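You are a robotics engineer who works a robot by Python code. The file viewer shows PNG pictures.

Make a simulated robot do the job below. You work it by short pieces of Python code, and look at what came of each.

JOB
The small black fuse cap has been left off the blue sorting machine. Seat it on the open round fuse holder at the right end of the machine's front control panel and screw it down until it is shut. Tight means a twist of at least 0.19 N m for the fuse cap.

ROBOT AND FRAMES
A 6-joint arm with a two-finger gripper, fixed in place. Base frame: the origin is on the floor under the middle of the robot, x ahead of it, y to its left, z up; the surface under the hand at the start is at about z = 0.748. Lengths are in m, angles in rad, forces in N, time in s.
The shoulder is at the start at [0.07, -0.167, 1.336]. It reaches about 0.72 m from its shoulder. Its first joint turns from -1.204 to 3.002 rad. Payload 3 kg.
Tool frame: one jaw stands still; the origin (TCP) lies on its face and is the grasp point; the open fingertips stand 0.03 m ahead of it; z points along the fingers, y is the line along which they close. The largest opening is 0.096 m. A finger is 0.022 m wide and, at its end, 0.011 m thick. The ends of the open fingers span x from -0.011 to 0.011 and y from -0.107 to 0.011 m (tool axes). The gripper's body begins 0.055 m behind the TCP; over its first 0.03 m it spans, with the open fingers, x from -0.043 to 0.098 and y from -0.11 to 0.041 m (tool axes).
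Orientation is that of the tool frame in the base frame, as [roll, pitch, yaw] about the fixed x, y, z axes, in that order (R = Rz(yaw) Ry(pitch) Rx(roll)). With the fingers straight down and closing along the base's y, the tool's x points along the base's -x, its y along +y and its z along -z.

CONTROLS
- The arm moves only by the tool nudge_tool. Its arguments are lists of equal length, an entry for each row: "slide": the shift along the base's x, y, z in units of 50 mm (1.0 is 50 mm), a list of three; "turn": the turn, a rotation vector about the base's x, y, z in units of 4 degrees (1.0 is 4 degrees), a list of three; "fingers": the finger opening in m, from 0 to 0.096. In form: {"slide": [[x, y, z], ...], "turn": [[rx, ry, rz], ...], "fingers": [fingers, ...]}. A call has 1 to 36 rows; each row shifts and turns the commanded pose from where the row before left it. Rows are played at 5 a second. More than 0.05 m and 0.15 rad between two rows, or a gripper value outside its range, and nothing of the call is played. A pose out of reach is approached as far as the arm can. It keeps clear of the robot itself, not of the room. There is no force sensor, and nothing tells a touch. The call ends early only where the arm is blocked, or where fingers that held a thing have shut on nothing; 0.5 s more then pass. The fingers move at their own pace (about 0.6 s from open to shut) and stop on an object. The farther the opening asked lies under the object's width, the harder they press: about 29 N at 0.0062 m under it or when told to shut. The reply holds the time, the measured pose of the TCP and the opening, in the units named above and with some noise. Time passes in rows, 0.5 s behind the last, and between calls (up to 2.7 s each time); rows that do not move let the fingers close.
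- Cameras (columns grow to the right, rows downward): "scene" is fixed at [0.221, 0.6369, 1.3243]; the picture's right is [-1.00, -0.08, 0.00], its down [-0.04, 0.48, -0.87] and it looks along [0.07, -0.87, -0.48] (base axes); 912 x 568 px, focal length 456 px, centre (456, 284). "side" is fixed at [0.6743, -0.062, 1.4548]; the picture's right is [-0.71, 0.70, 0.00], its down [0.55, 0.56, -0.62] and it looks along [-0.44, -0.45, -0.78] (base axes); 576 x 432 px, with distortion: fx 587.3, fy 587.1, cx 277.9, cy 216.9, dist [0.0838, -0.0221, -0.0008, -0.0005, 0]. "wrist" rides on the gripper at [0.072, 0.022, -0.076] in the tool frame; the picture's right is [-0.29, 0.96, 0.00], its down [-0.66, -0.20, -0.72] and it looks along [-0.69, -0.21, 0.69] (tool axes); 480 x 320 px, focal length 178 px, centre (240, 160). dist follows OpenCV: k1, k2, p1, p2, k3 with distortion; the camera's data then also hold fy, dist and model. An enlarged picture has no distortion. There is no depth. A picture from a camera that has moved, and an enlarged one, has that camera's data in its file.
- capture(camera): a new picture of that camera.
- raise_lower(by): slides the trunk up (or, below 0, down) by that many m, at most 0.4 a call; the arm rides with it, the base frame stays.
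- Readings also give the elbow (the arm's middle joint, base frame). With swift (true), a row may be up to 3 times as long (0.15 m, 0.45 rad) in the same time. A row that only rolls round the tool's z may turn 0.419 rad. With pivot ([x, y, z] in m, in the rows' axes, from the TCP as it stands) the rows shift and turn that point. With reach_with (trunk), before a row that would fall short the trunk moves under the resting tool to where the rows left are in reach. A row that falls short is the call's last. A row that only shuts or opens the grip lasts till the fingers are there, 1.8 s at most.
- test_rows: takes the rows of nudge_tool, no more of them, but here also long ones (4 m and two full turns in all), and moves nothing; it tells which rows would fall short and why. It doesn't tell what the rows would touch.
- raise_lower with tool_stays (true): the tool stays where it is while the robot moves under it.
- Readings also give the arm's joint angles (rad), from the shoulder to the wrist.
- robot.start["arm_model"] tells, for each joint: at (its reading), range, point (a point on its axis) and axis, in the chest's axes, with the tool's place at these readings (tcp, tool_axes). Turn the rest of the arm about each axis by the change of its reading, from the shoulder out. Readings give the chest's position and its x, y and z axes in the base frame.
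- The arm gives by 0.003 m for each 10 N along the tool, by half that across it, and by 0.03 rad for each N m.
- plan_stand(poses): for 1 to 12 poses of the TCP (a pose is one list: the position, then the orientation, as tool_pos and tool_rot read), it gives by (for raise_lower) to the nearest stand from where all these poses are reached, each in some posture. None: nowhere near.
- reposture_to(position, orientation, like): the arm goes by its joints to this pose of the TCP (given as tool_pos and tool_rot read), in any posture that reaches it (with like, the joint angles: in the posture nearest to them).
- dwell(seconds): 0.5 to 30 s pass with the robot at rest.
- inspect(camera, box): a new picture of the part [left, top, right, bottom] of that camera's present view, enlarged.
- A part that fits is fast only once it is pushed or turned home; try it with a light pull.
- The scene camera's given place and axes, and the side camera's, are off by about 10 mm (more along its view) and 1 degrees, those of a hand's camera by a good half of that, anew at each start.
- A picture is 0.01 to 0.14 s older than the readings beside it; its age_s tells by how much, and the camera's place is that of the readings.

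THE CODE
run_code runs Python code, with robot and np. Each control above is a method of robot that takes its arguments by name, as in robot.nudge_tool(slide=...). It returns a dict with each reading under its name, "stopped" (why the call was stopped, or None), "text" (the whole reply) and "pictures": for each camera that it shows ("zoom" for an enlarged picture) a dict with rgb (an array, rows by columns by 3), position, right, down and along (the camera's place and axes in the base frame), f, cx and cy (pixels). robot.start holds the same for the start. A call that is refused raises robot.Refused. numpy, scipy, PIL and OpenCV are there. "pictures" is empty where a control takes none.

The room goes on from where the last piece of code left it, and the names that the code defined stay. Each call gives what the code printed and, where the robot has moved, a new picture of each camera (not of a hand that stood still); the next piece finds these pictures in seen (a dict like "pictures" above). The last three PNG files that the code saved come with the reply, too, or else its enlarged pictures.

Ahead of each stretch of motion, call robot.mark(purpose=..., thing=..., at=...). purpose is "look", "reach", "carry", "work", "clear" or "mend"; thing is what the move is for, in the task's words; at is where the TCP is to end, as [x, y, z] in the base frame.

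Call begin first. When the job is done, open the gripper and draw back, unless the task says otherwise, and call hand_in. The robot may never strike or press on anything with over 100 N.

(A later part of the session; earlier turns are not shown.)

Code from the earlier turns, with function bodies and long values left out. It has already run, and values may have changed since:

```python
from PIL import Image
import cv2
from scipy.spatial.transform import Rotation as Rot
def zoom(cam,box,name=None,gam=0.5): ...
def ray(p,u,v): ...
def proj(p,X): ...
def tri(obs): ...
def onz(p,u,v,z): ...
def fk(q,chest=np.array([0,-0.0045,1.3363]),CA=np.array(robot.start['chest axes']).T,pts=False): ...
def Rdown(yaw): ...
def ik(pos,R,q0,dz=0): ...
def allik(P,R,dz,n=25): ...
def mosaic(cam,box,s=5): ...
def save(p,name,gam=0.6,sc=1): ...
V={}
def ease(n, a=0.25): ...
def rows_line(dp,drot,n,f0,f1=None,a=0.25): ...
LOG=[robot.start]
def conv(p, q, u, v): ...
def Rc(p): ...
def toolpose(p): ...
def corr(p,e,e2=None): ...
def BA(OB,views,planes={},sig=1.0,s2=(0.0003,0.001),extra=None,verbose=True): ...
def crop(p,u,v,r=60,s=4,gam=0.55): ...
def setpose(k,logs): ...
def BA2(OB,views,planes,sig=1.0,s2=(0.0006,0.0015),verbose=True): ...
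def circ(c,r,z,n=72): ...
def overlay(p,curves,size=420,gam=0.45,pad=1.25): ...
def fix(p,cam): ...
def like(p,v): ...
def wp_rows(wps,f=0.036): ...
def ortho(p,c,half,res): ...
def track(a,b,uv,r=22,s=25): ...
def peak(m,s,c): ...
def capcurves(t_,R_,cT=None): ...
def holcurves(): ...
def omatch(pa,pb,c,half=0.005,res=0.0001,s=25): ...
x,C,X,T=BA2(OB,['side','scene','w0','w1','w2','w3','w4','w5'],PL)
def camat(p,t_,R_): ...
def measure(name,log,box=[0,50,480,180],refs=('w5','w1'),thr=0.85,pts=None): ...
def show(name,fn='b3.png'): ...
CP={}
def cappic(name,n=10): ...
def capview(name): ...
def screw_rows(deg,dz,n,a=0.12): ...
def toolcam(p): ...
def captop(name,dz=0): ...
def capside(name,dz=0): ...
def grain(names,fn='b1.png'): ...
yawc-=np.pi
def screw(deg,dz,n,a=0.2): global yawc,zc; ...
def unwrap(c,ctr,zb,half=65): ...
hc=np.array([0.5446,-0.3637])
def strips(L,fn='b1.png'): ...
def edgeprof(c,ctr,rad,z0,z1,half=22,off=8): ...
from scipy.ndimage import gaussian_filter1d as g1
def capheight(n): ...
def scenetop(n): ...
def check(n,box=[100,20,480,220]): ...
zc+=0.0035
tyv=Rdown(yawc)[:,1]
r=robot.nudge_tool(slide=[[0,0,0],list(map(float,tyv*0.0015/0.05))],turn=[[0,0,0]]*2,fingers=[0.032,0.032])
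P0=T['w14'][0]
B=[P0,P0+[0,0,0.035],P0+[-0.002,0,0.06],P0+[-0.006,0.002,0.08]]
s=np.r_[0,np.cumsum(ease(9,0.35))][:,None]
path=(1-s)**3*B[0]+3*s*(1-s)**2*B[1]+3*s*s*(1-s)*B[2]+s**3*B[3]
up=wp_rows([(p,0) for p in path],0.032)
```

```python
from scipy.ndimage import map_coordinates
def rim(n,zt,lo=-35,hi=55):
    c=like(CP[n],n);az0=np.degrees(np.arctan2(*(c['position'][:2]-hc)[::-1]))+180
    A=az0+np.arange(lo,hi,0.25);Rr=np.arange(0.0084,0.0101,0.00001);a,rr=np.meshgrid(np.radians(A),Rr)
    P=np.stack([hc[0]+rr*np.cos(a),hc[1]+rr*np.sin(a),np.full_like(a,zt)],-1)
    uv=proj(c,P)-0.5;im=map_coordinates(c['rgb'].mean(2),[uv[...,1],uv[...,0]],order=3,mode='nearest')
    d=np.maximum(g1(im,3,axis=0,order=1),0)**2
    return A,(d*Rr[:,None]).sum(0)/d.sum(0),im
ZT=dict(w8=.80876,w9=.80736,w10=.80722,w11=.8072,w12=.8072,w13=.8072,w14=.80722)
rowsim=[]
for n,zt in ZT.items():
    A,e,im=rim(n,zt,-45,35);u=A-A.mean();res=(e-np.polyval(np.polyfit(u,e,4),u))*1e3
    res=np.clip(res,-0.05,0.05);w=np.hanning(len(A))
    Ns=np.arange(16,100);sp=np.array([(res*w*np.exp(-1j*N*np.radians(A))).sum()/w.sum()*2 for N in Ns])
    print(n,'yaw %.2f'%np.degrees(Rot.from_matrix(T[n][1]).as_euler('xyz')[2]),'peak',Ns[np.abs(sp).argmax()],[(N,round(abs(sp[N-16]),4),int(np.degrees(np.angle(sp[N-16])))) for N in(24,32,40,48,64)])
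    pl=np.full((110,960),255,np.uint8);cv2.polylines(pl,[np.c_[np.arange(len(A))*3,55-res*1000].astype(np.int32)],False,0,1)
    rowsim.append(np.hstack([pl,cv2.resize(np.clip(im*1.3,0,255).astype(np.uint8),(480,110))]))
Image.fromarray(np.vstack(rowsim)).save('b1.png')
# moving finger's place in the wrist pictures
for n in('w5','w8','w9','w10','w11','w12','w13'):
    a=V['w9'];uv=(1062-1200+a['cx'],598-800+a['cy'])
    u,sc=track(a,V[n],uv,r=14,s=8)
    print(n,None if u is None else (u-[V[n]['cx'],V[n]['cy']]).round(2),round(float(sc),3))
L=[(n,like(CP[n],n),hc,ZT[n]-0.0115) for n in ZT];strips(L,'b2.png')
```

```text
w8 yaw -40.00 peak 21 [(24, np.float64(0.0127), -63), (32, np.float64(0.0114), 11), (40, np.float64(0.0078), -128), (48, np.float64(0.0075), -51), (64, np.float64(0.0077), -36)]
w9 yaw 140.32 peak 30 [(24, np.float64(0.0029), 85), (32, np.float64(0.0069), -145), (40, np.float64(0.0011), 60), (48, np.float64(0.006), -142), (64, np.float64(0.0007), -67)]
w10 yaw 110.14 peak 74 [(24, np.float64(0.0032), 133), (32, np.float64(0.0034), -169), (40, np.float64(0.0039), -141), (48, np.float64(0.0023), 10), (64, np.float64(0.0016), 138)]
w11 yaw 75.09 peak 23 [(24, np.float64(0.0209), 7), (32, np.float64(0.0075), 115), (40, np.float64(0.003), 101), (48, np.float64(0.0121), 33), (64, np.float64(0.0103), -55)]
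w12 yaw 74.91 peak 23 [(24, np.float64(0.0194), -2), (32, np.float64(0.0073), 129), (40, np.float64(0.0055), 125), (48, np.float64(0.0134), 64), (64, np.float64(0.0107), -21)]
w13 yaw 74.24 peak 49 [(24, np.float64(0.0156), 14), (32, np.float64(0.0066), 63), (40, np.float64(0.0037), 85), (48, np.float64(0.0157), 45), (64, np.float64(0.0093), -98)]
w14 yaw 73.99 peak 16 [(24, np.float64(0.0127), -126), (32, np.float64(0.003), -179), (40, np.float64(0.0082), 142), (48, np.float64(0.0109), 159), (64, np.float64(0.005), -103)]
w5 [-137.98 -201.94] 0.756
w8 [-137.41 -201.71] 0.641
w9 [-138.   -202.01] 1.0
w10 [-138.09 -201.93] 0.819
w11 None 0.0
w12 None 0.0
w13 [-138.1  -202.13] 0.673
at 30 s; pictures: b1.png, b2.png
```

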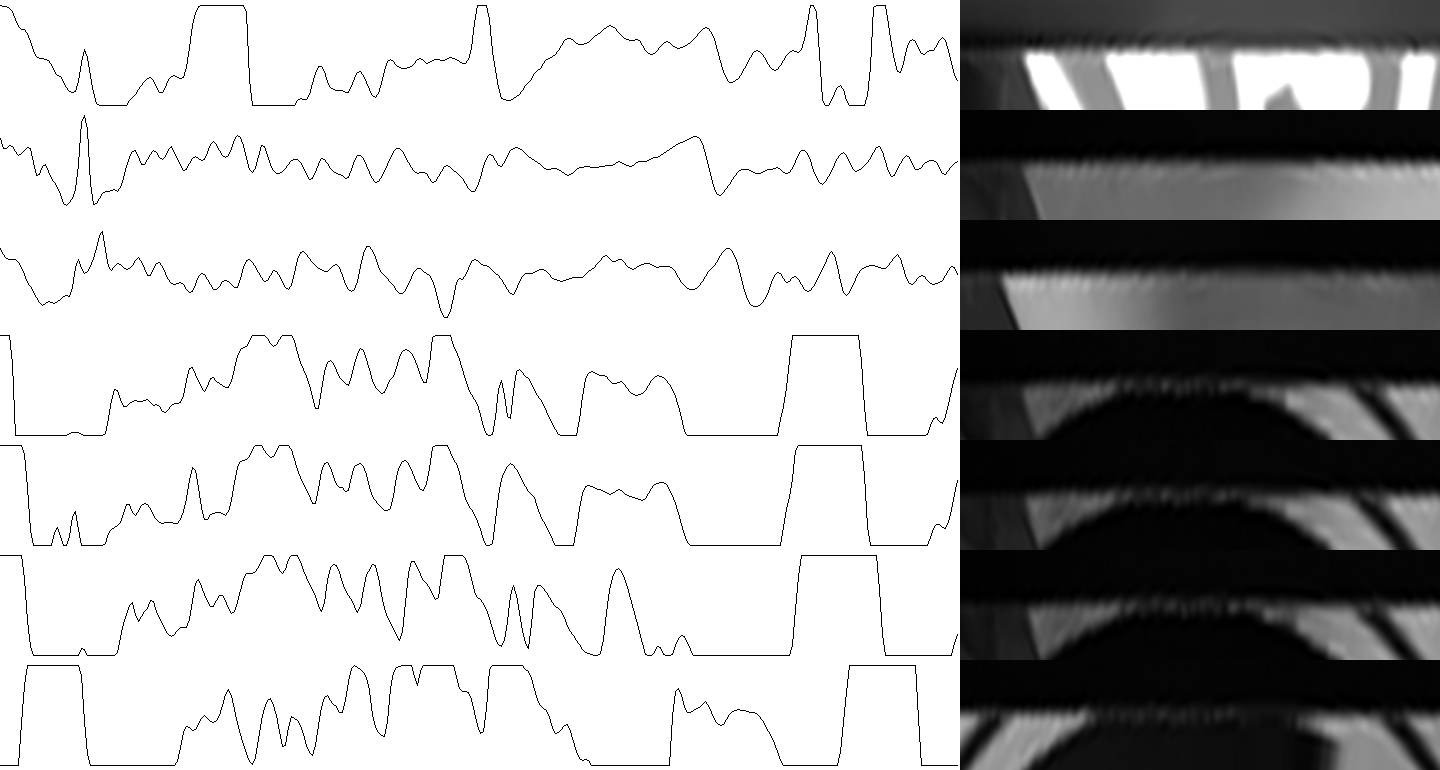

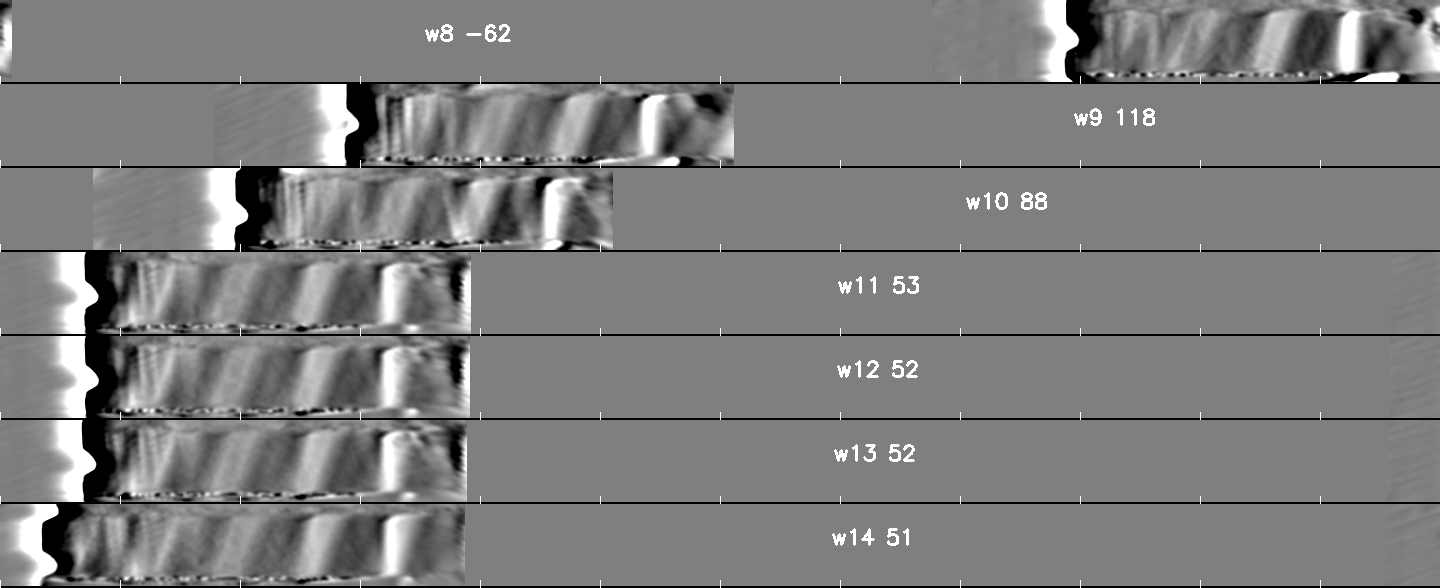

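```python
robot.mark(purpose='work',thing='fuse cap',at=[0.5538,-0.3645,0.8257])
r=robot.nudge_tool(slide=[list(map(float,-tyv*0.0015/0.05)),[0,0,0]],turn=[[0,0,0]]*2,fingers=[0.022,0.0]);LOG.append(r);print(r['text'])
capT=np.array([-0.0018,-0.009,0.0329])
check('w15',[60,0,440,220])
rw=screw_rows(60,0,13,0.25)
for i,dz in enumerate((-0.0015,-0.0015)): rw['slide'][i]=[0,0,dz/0.05]
piv=Rdown(yawc)@capT
print(robot.test_rows(**rw,pivot=list(map(float,piv)))['text'])
```

```text
time: 31.1
tool_pos: [0.5535, -0.364, 0.8268]
tool_rot: [-3.139, 0.002, 1.293]
gripper_width: 0.0182
joint angles: [1.168, 0.279, 0.0, 0.496, 0.105, -1.676, 1.604]
elbow: [0.3131, -0.24, 1.0171]
joints allow a turn about the tool's z of: [1.396, -4.538]
trunk travel left (down, up): [-0.668, 0.272]
chest position: [0.0009, -0.0023, 1.0908]
chest axes: [[1.0, -0.0002, -0.0009], [0.0002, 1.0, 0.0021], [0.0009, -0.0021, 1.0]]
wrist 20 pos sd [0. 0. 0.] [0. 0. 0.]
w15 n 5 med res 0.02 tcp [ 0.5538 -0.3646  0.8262] rpy [-3.1397  0.0022  1.2909] cap-hol [ -0.1621  -0.1213 -10.9168]
None 15.78 times; it has an f, cx and cy of its own (568, 912, 3) 7200.3 1915.4 536.4
0.8265999999999999 1.2916753472735358
w15 collar 792.12 capbottom 795.70 captop 807.18 | gap 3.58 top-collar 15.06 axis in tool [-1.5696 -9.0349 26.2505]
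w15 [0.2438 3.5162 1.7062] [-0.003  -0.0019 -0.0002]
every row is in reach
at 31 s; pictures: scene, wrist, side, b3.png
```

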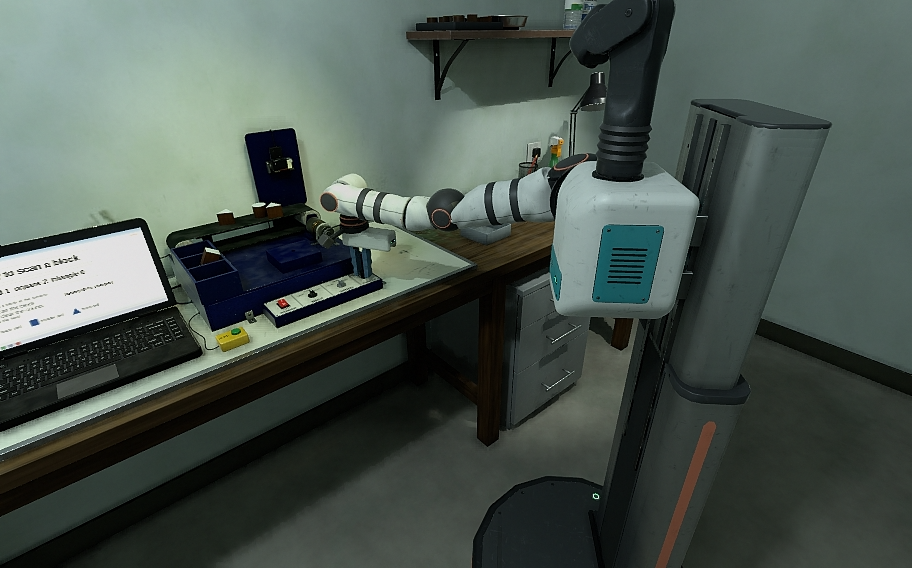

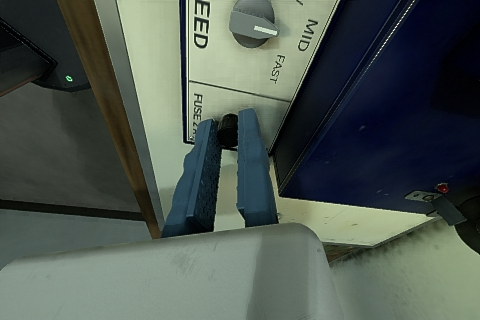

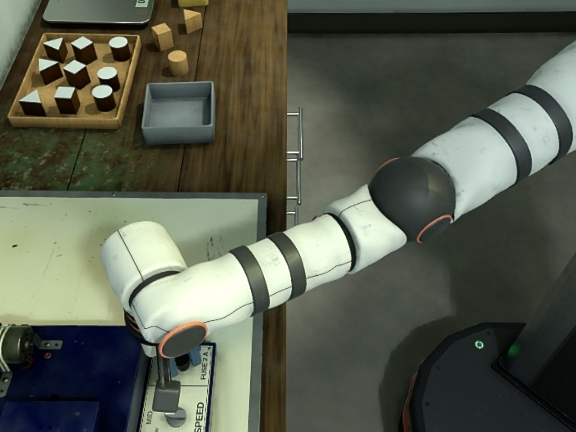

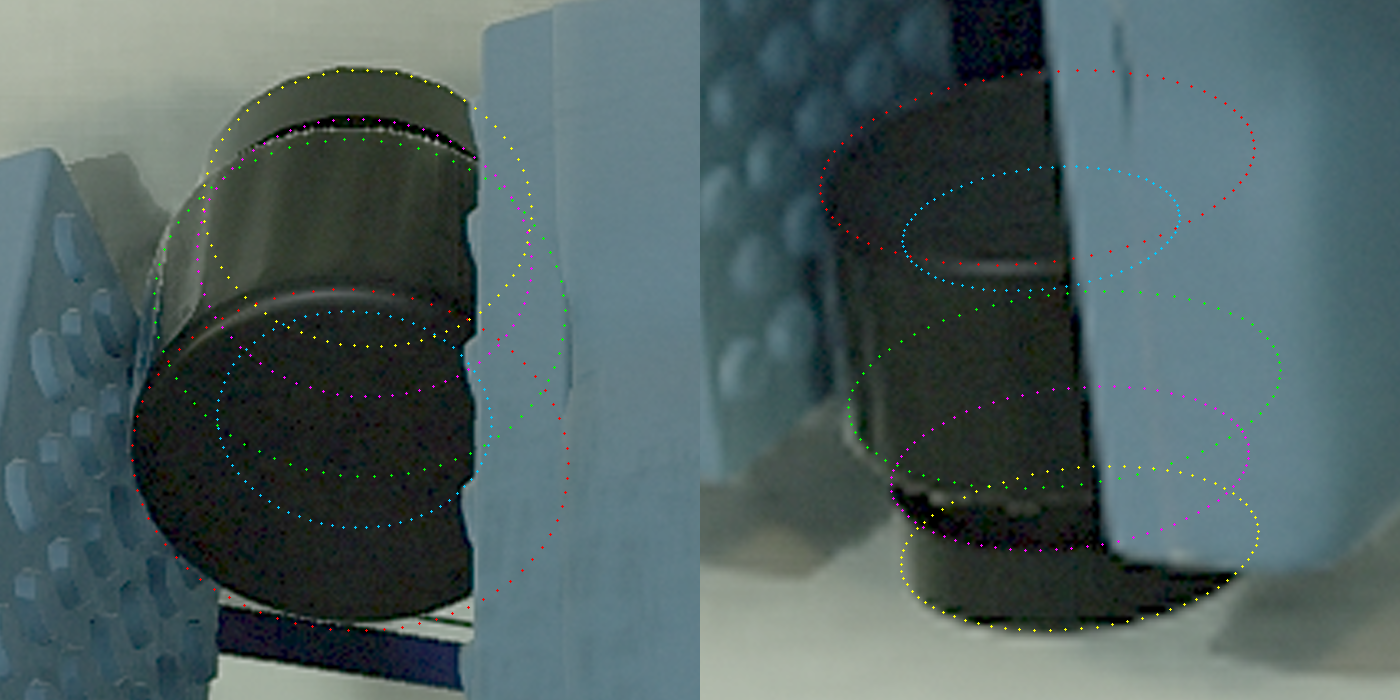

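```python
endp=np.r_[hc,0]-Rdown(yawc-np.radians(60))@capT;endp[2]=0.825
robot.mark(purpose='work',thing='fuse cap',at=list(map(float,endp)))
r=robot.nudge_tool(**rw,pivot=list(map(float,piv)));LOG.append(r);print(r['text']);zc-=0.003;yawc-=np.radians(60)
```

```text
time: 34.0
tool_pos: [0.549, -0.3713, 0.8236]
tool_rot: [-3.139, -0.001, 0.26]
gripper_width: 0.0182
joint angles: [1.15, 0.3, 0.0, 0.518, 0.122, -1.682, 2.62]
elbow: [0.3126, -0.2437, 1.0128]
joints allow a turn about the tool's z of: [0.349, -5.585]
trunk travel left (down, up): [-0.668, 0.272]
chest position: [-0.0001, -0.001, 1.0905]
chest axes: [[1.0, 0.0, -0.0001], [0.0, 1.0, 0.0011], [0.0001, -0.0011, 1.0]]
at 34 s; pictures: scene, wrist, side
```

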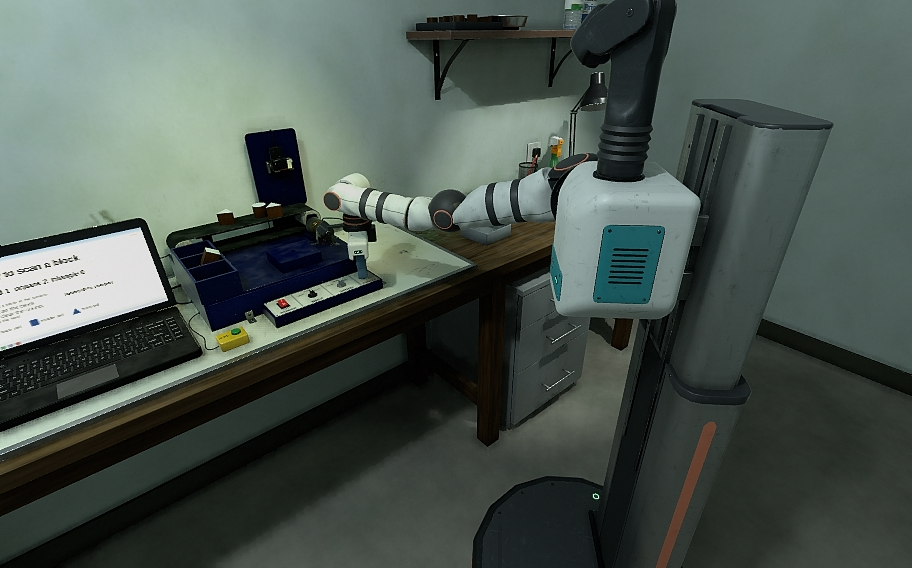

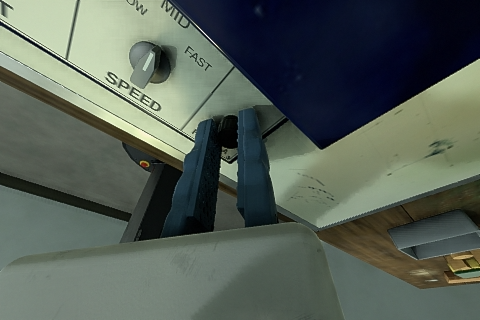

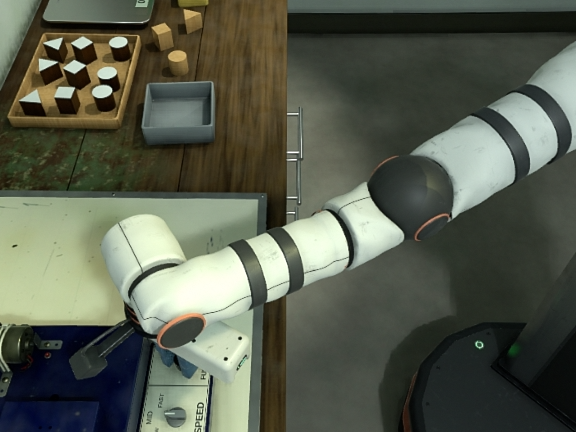

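```python
check('w16',[20,0,400,220])
```

```text
wrist 20 pos sd [0. 0. 0.] [0. 0. 0.]
w16 n 6 med res 0.04 tcp [ 0.5489 -0.3719  0.825 ] rpy [-3.1386 -0.0017  0.259 ] cap-hol [  0.1708   0.2699 -12.1476]
None 15.78 times; it has an f, cx and cy of its own (568, 912, 3) 7200.3 1915.4 536.4
0.8235999999999999 0.24447779607693843
w16 collar 792.02 capbottom 795.60 captop 807.06 | gap 3.58 top-collar 15.04 axis in tool [-2.1018 -8.9519 25.0195]
w16 [-0.192   3.2999  1.2701] [-0.0052 -0.0009  0.0011]
at 34 s; pictures: b3.png
```

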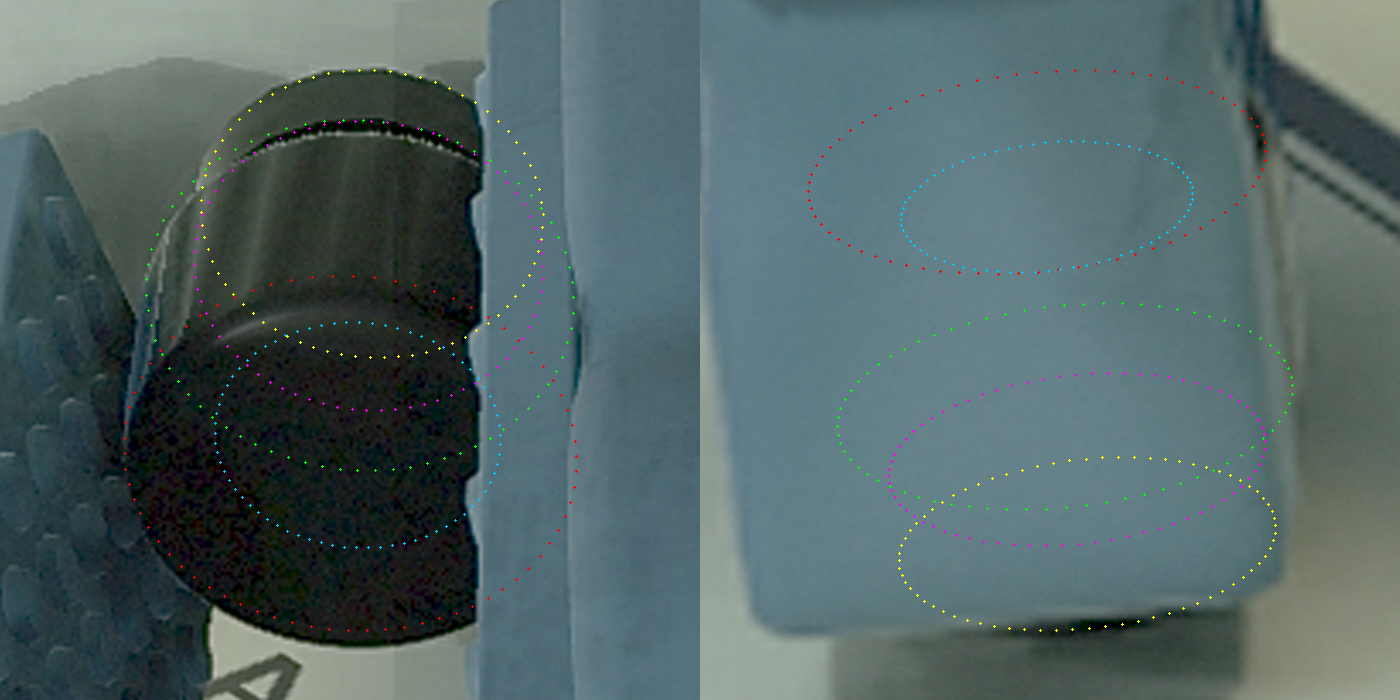

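```python
tyv=Rdown(yawc)[:,1]
P0=np.zeros(3)
B=[P0,P0+[0,0,0.035],P0+[0,0,0.06],P0+[-0.002,0.0,0.08]]
s=np.r_[0,np.cumsum(ease(8,0.35))][:,None]
path=(1-s)**3*B[0]+3*s*(1-s)**2*B[1]+3*s*s*(1-s)*B[2]+s**3*B[3]
up=wp_rows([(p,0) for p in path],0.036)
rw=dict(slide=[[0,0,0.0018/0.05],[0,0,0],list(map(float,tyv*0.002/0.05))]+up['slide'],turn=[[0,0,0]]*3+up['turn'],fingers=[0.0,0.036,0.036]+up['fingers'])
t=robot.test_rows(**rw)['text'];print(t)
if 'every row' in t:
    robot.mark(purpose='clear',thing='fuse cap',at=[0.547,-0.374,0.905])
    r=robot.nudge_tool(**rw);LOG.append(r);print(r['text'])
```

```text
every row is in reach
time: 36.9
tool_pos: [0.5463, -0.3729, 0.9027]
tool_rot: [-3.139, 0.001, 0.25]
gripper_width: 0.0361
joint angles: [1.22, 0.316, 0.0, 0.691, 0.115, -1.923, 2.634]
elbow: [0.3155, -0.2491, 1.0322]
joints allow a turn about the tool's z of: [0.349, -5.585]
trunk travel left (down, up): [-0.668, 0.272]
chest position: [0.0007, -0.003, 1.091]
chest axes: [[1.0, 0.0, -0.0013], [0.0, 1.0, 0.002], [0.0013, -0.002, 1.0]]
at 37 s; pictures: scene, wrist, side
```

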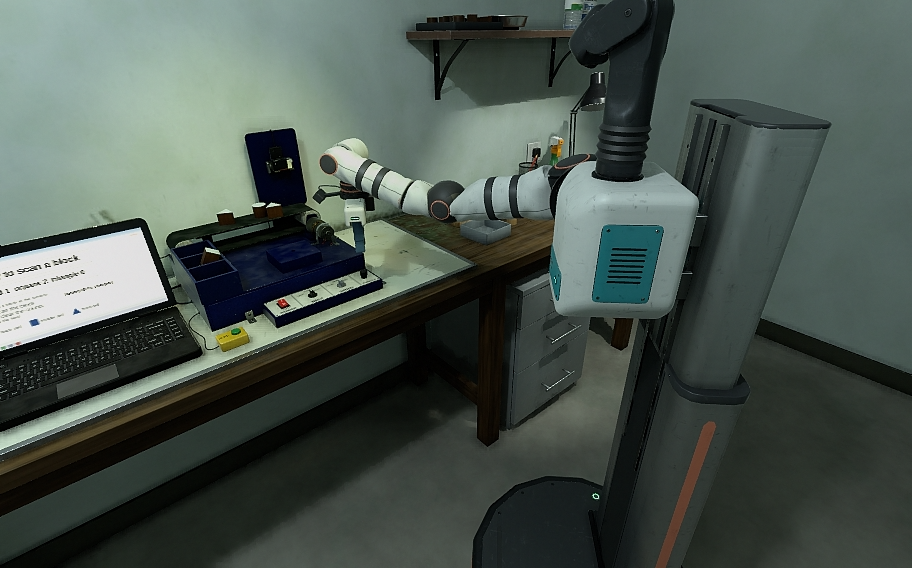

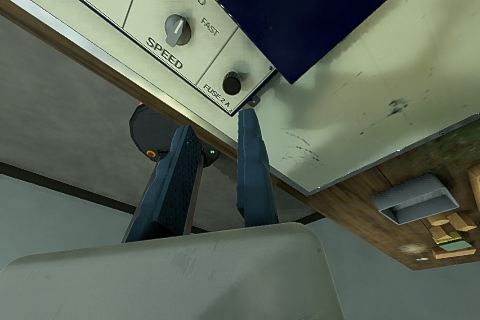

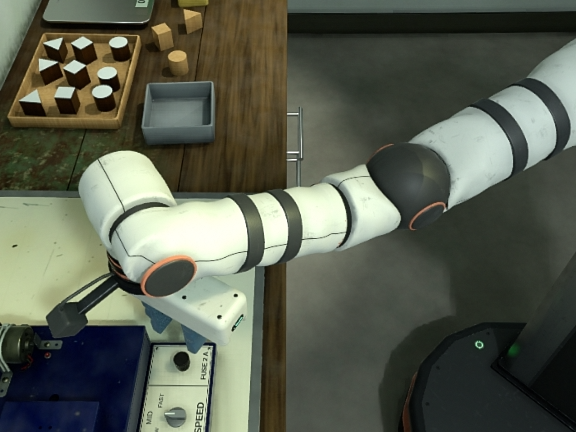

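```python
g=zoom('scene',[335,250,392,286])
w=zoom('wrist',[190,55,270,125],'b3.png',0.6)
Image.fromarray(overlay(fix(g,'scene'),[circ(hc,0.0094,0.8068),circ(hc,0.0095,0.7957),circ(hc,0.0078,0.7884)],600)).save('b1.png')
zoom('scene',[230,180,430,320],'b2.png',0.6)
```

```text
None 15.78 times; it has an f, cx and cy of its own (568, 912, 3) 7200.3 1915.4 536.4
b3.png 4.57 times; it has an f, cx and cy of its own (320, 480, 3) 812.1 285.7 480.0
b2.png 4.06 times; it has an f, cx and cy of its own (568, 912, 3) 1851.5 967.2 421.9
at 37 s; pictures: b3.png, b1.png, b2.png
```

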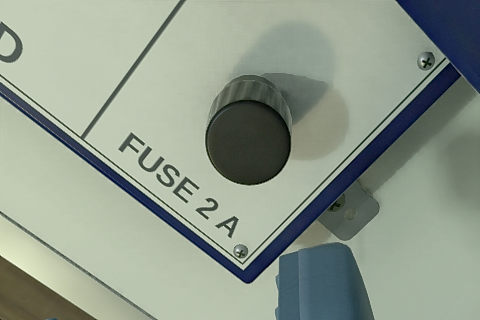

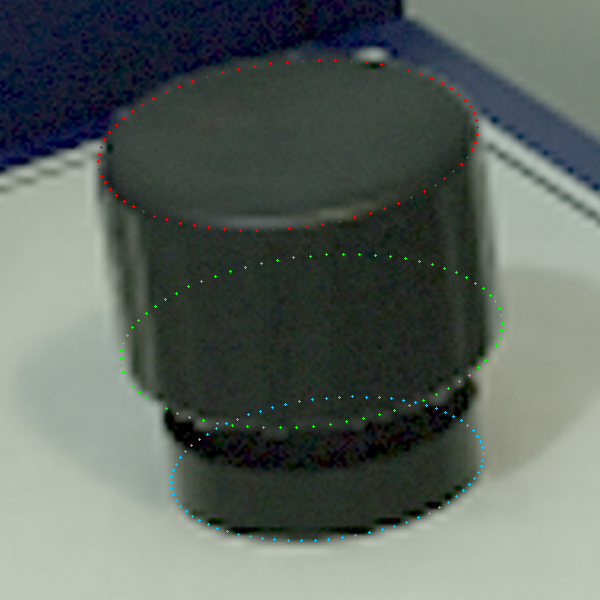

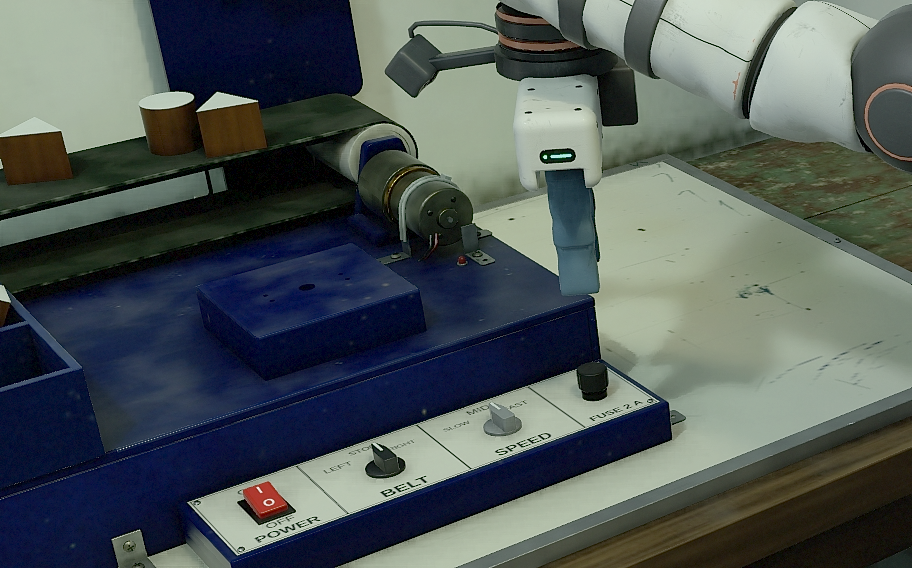

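Request:
hand_in()

```text
Handed in.
```

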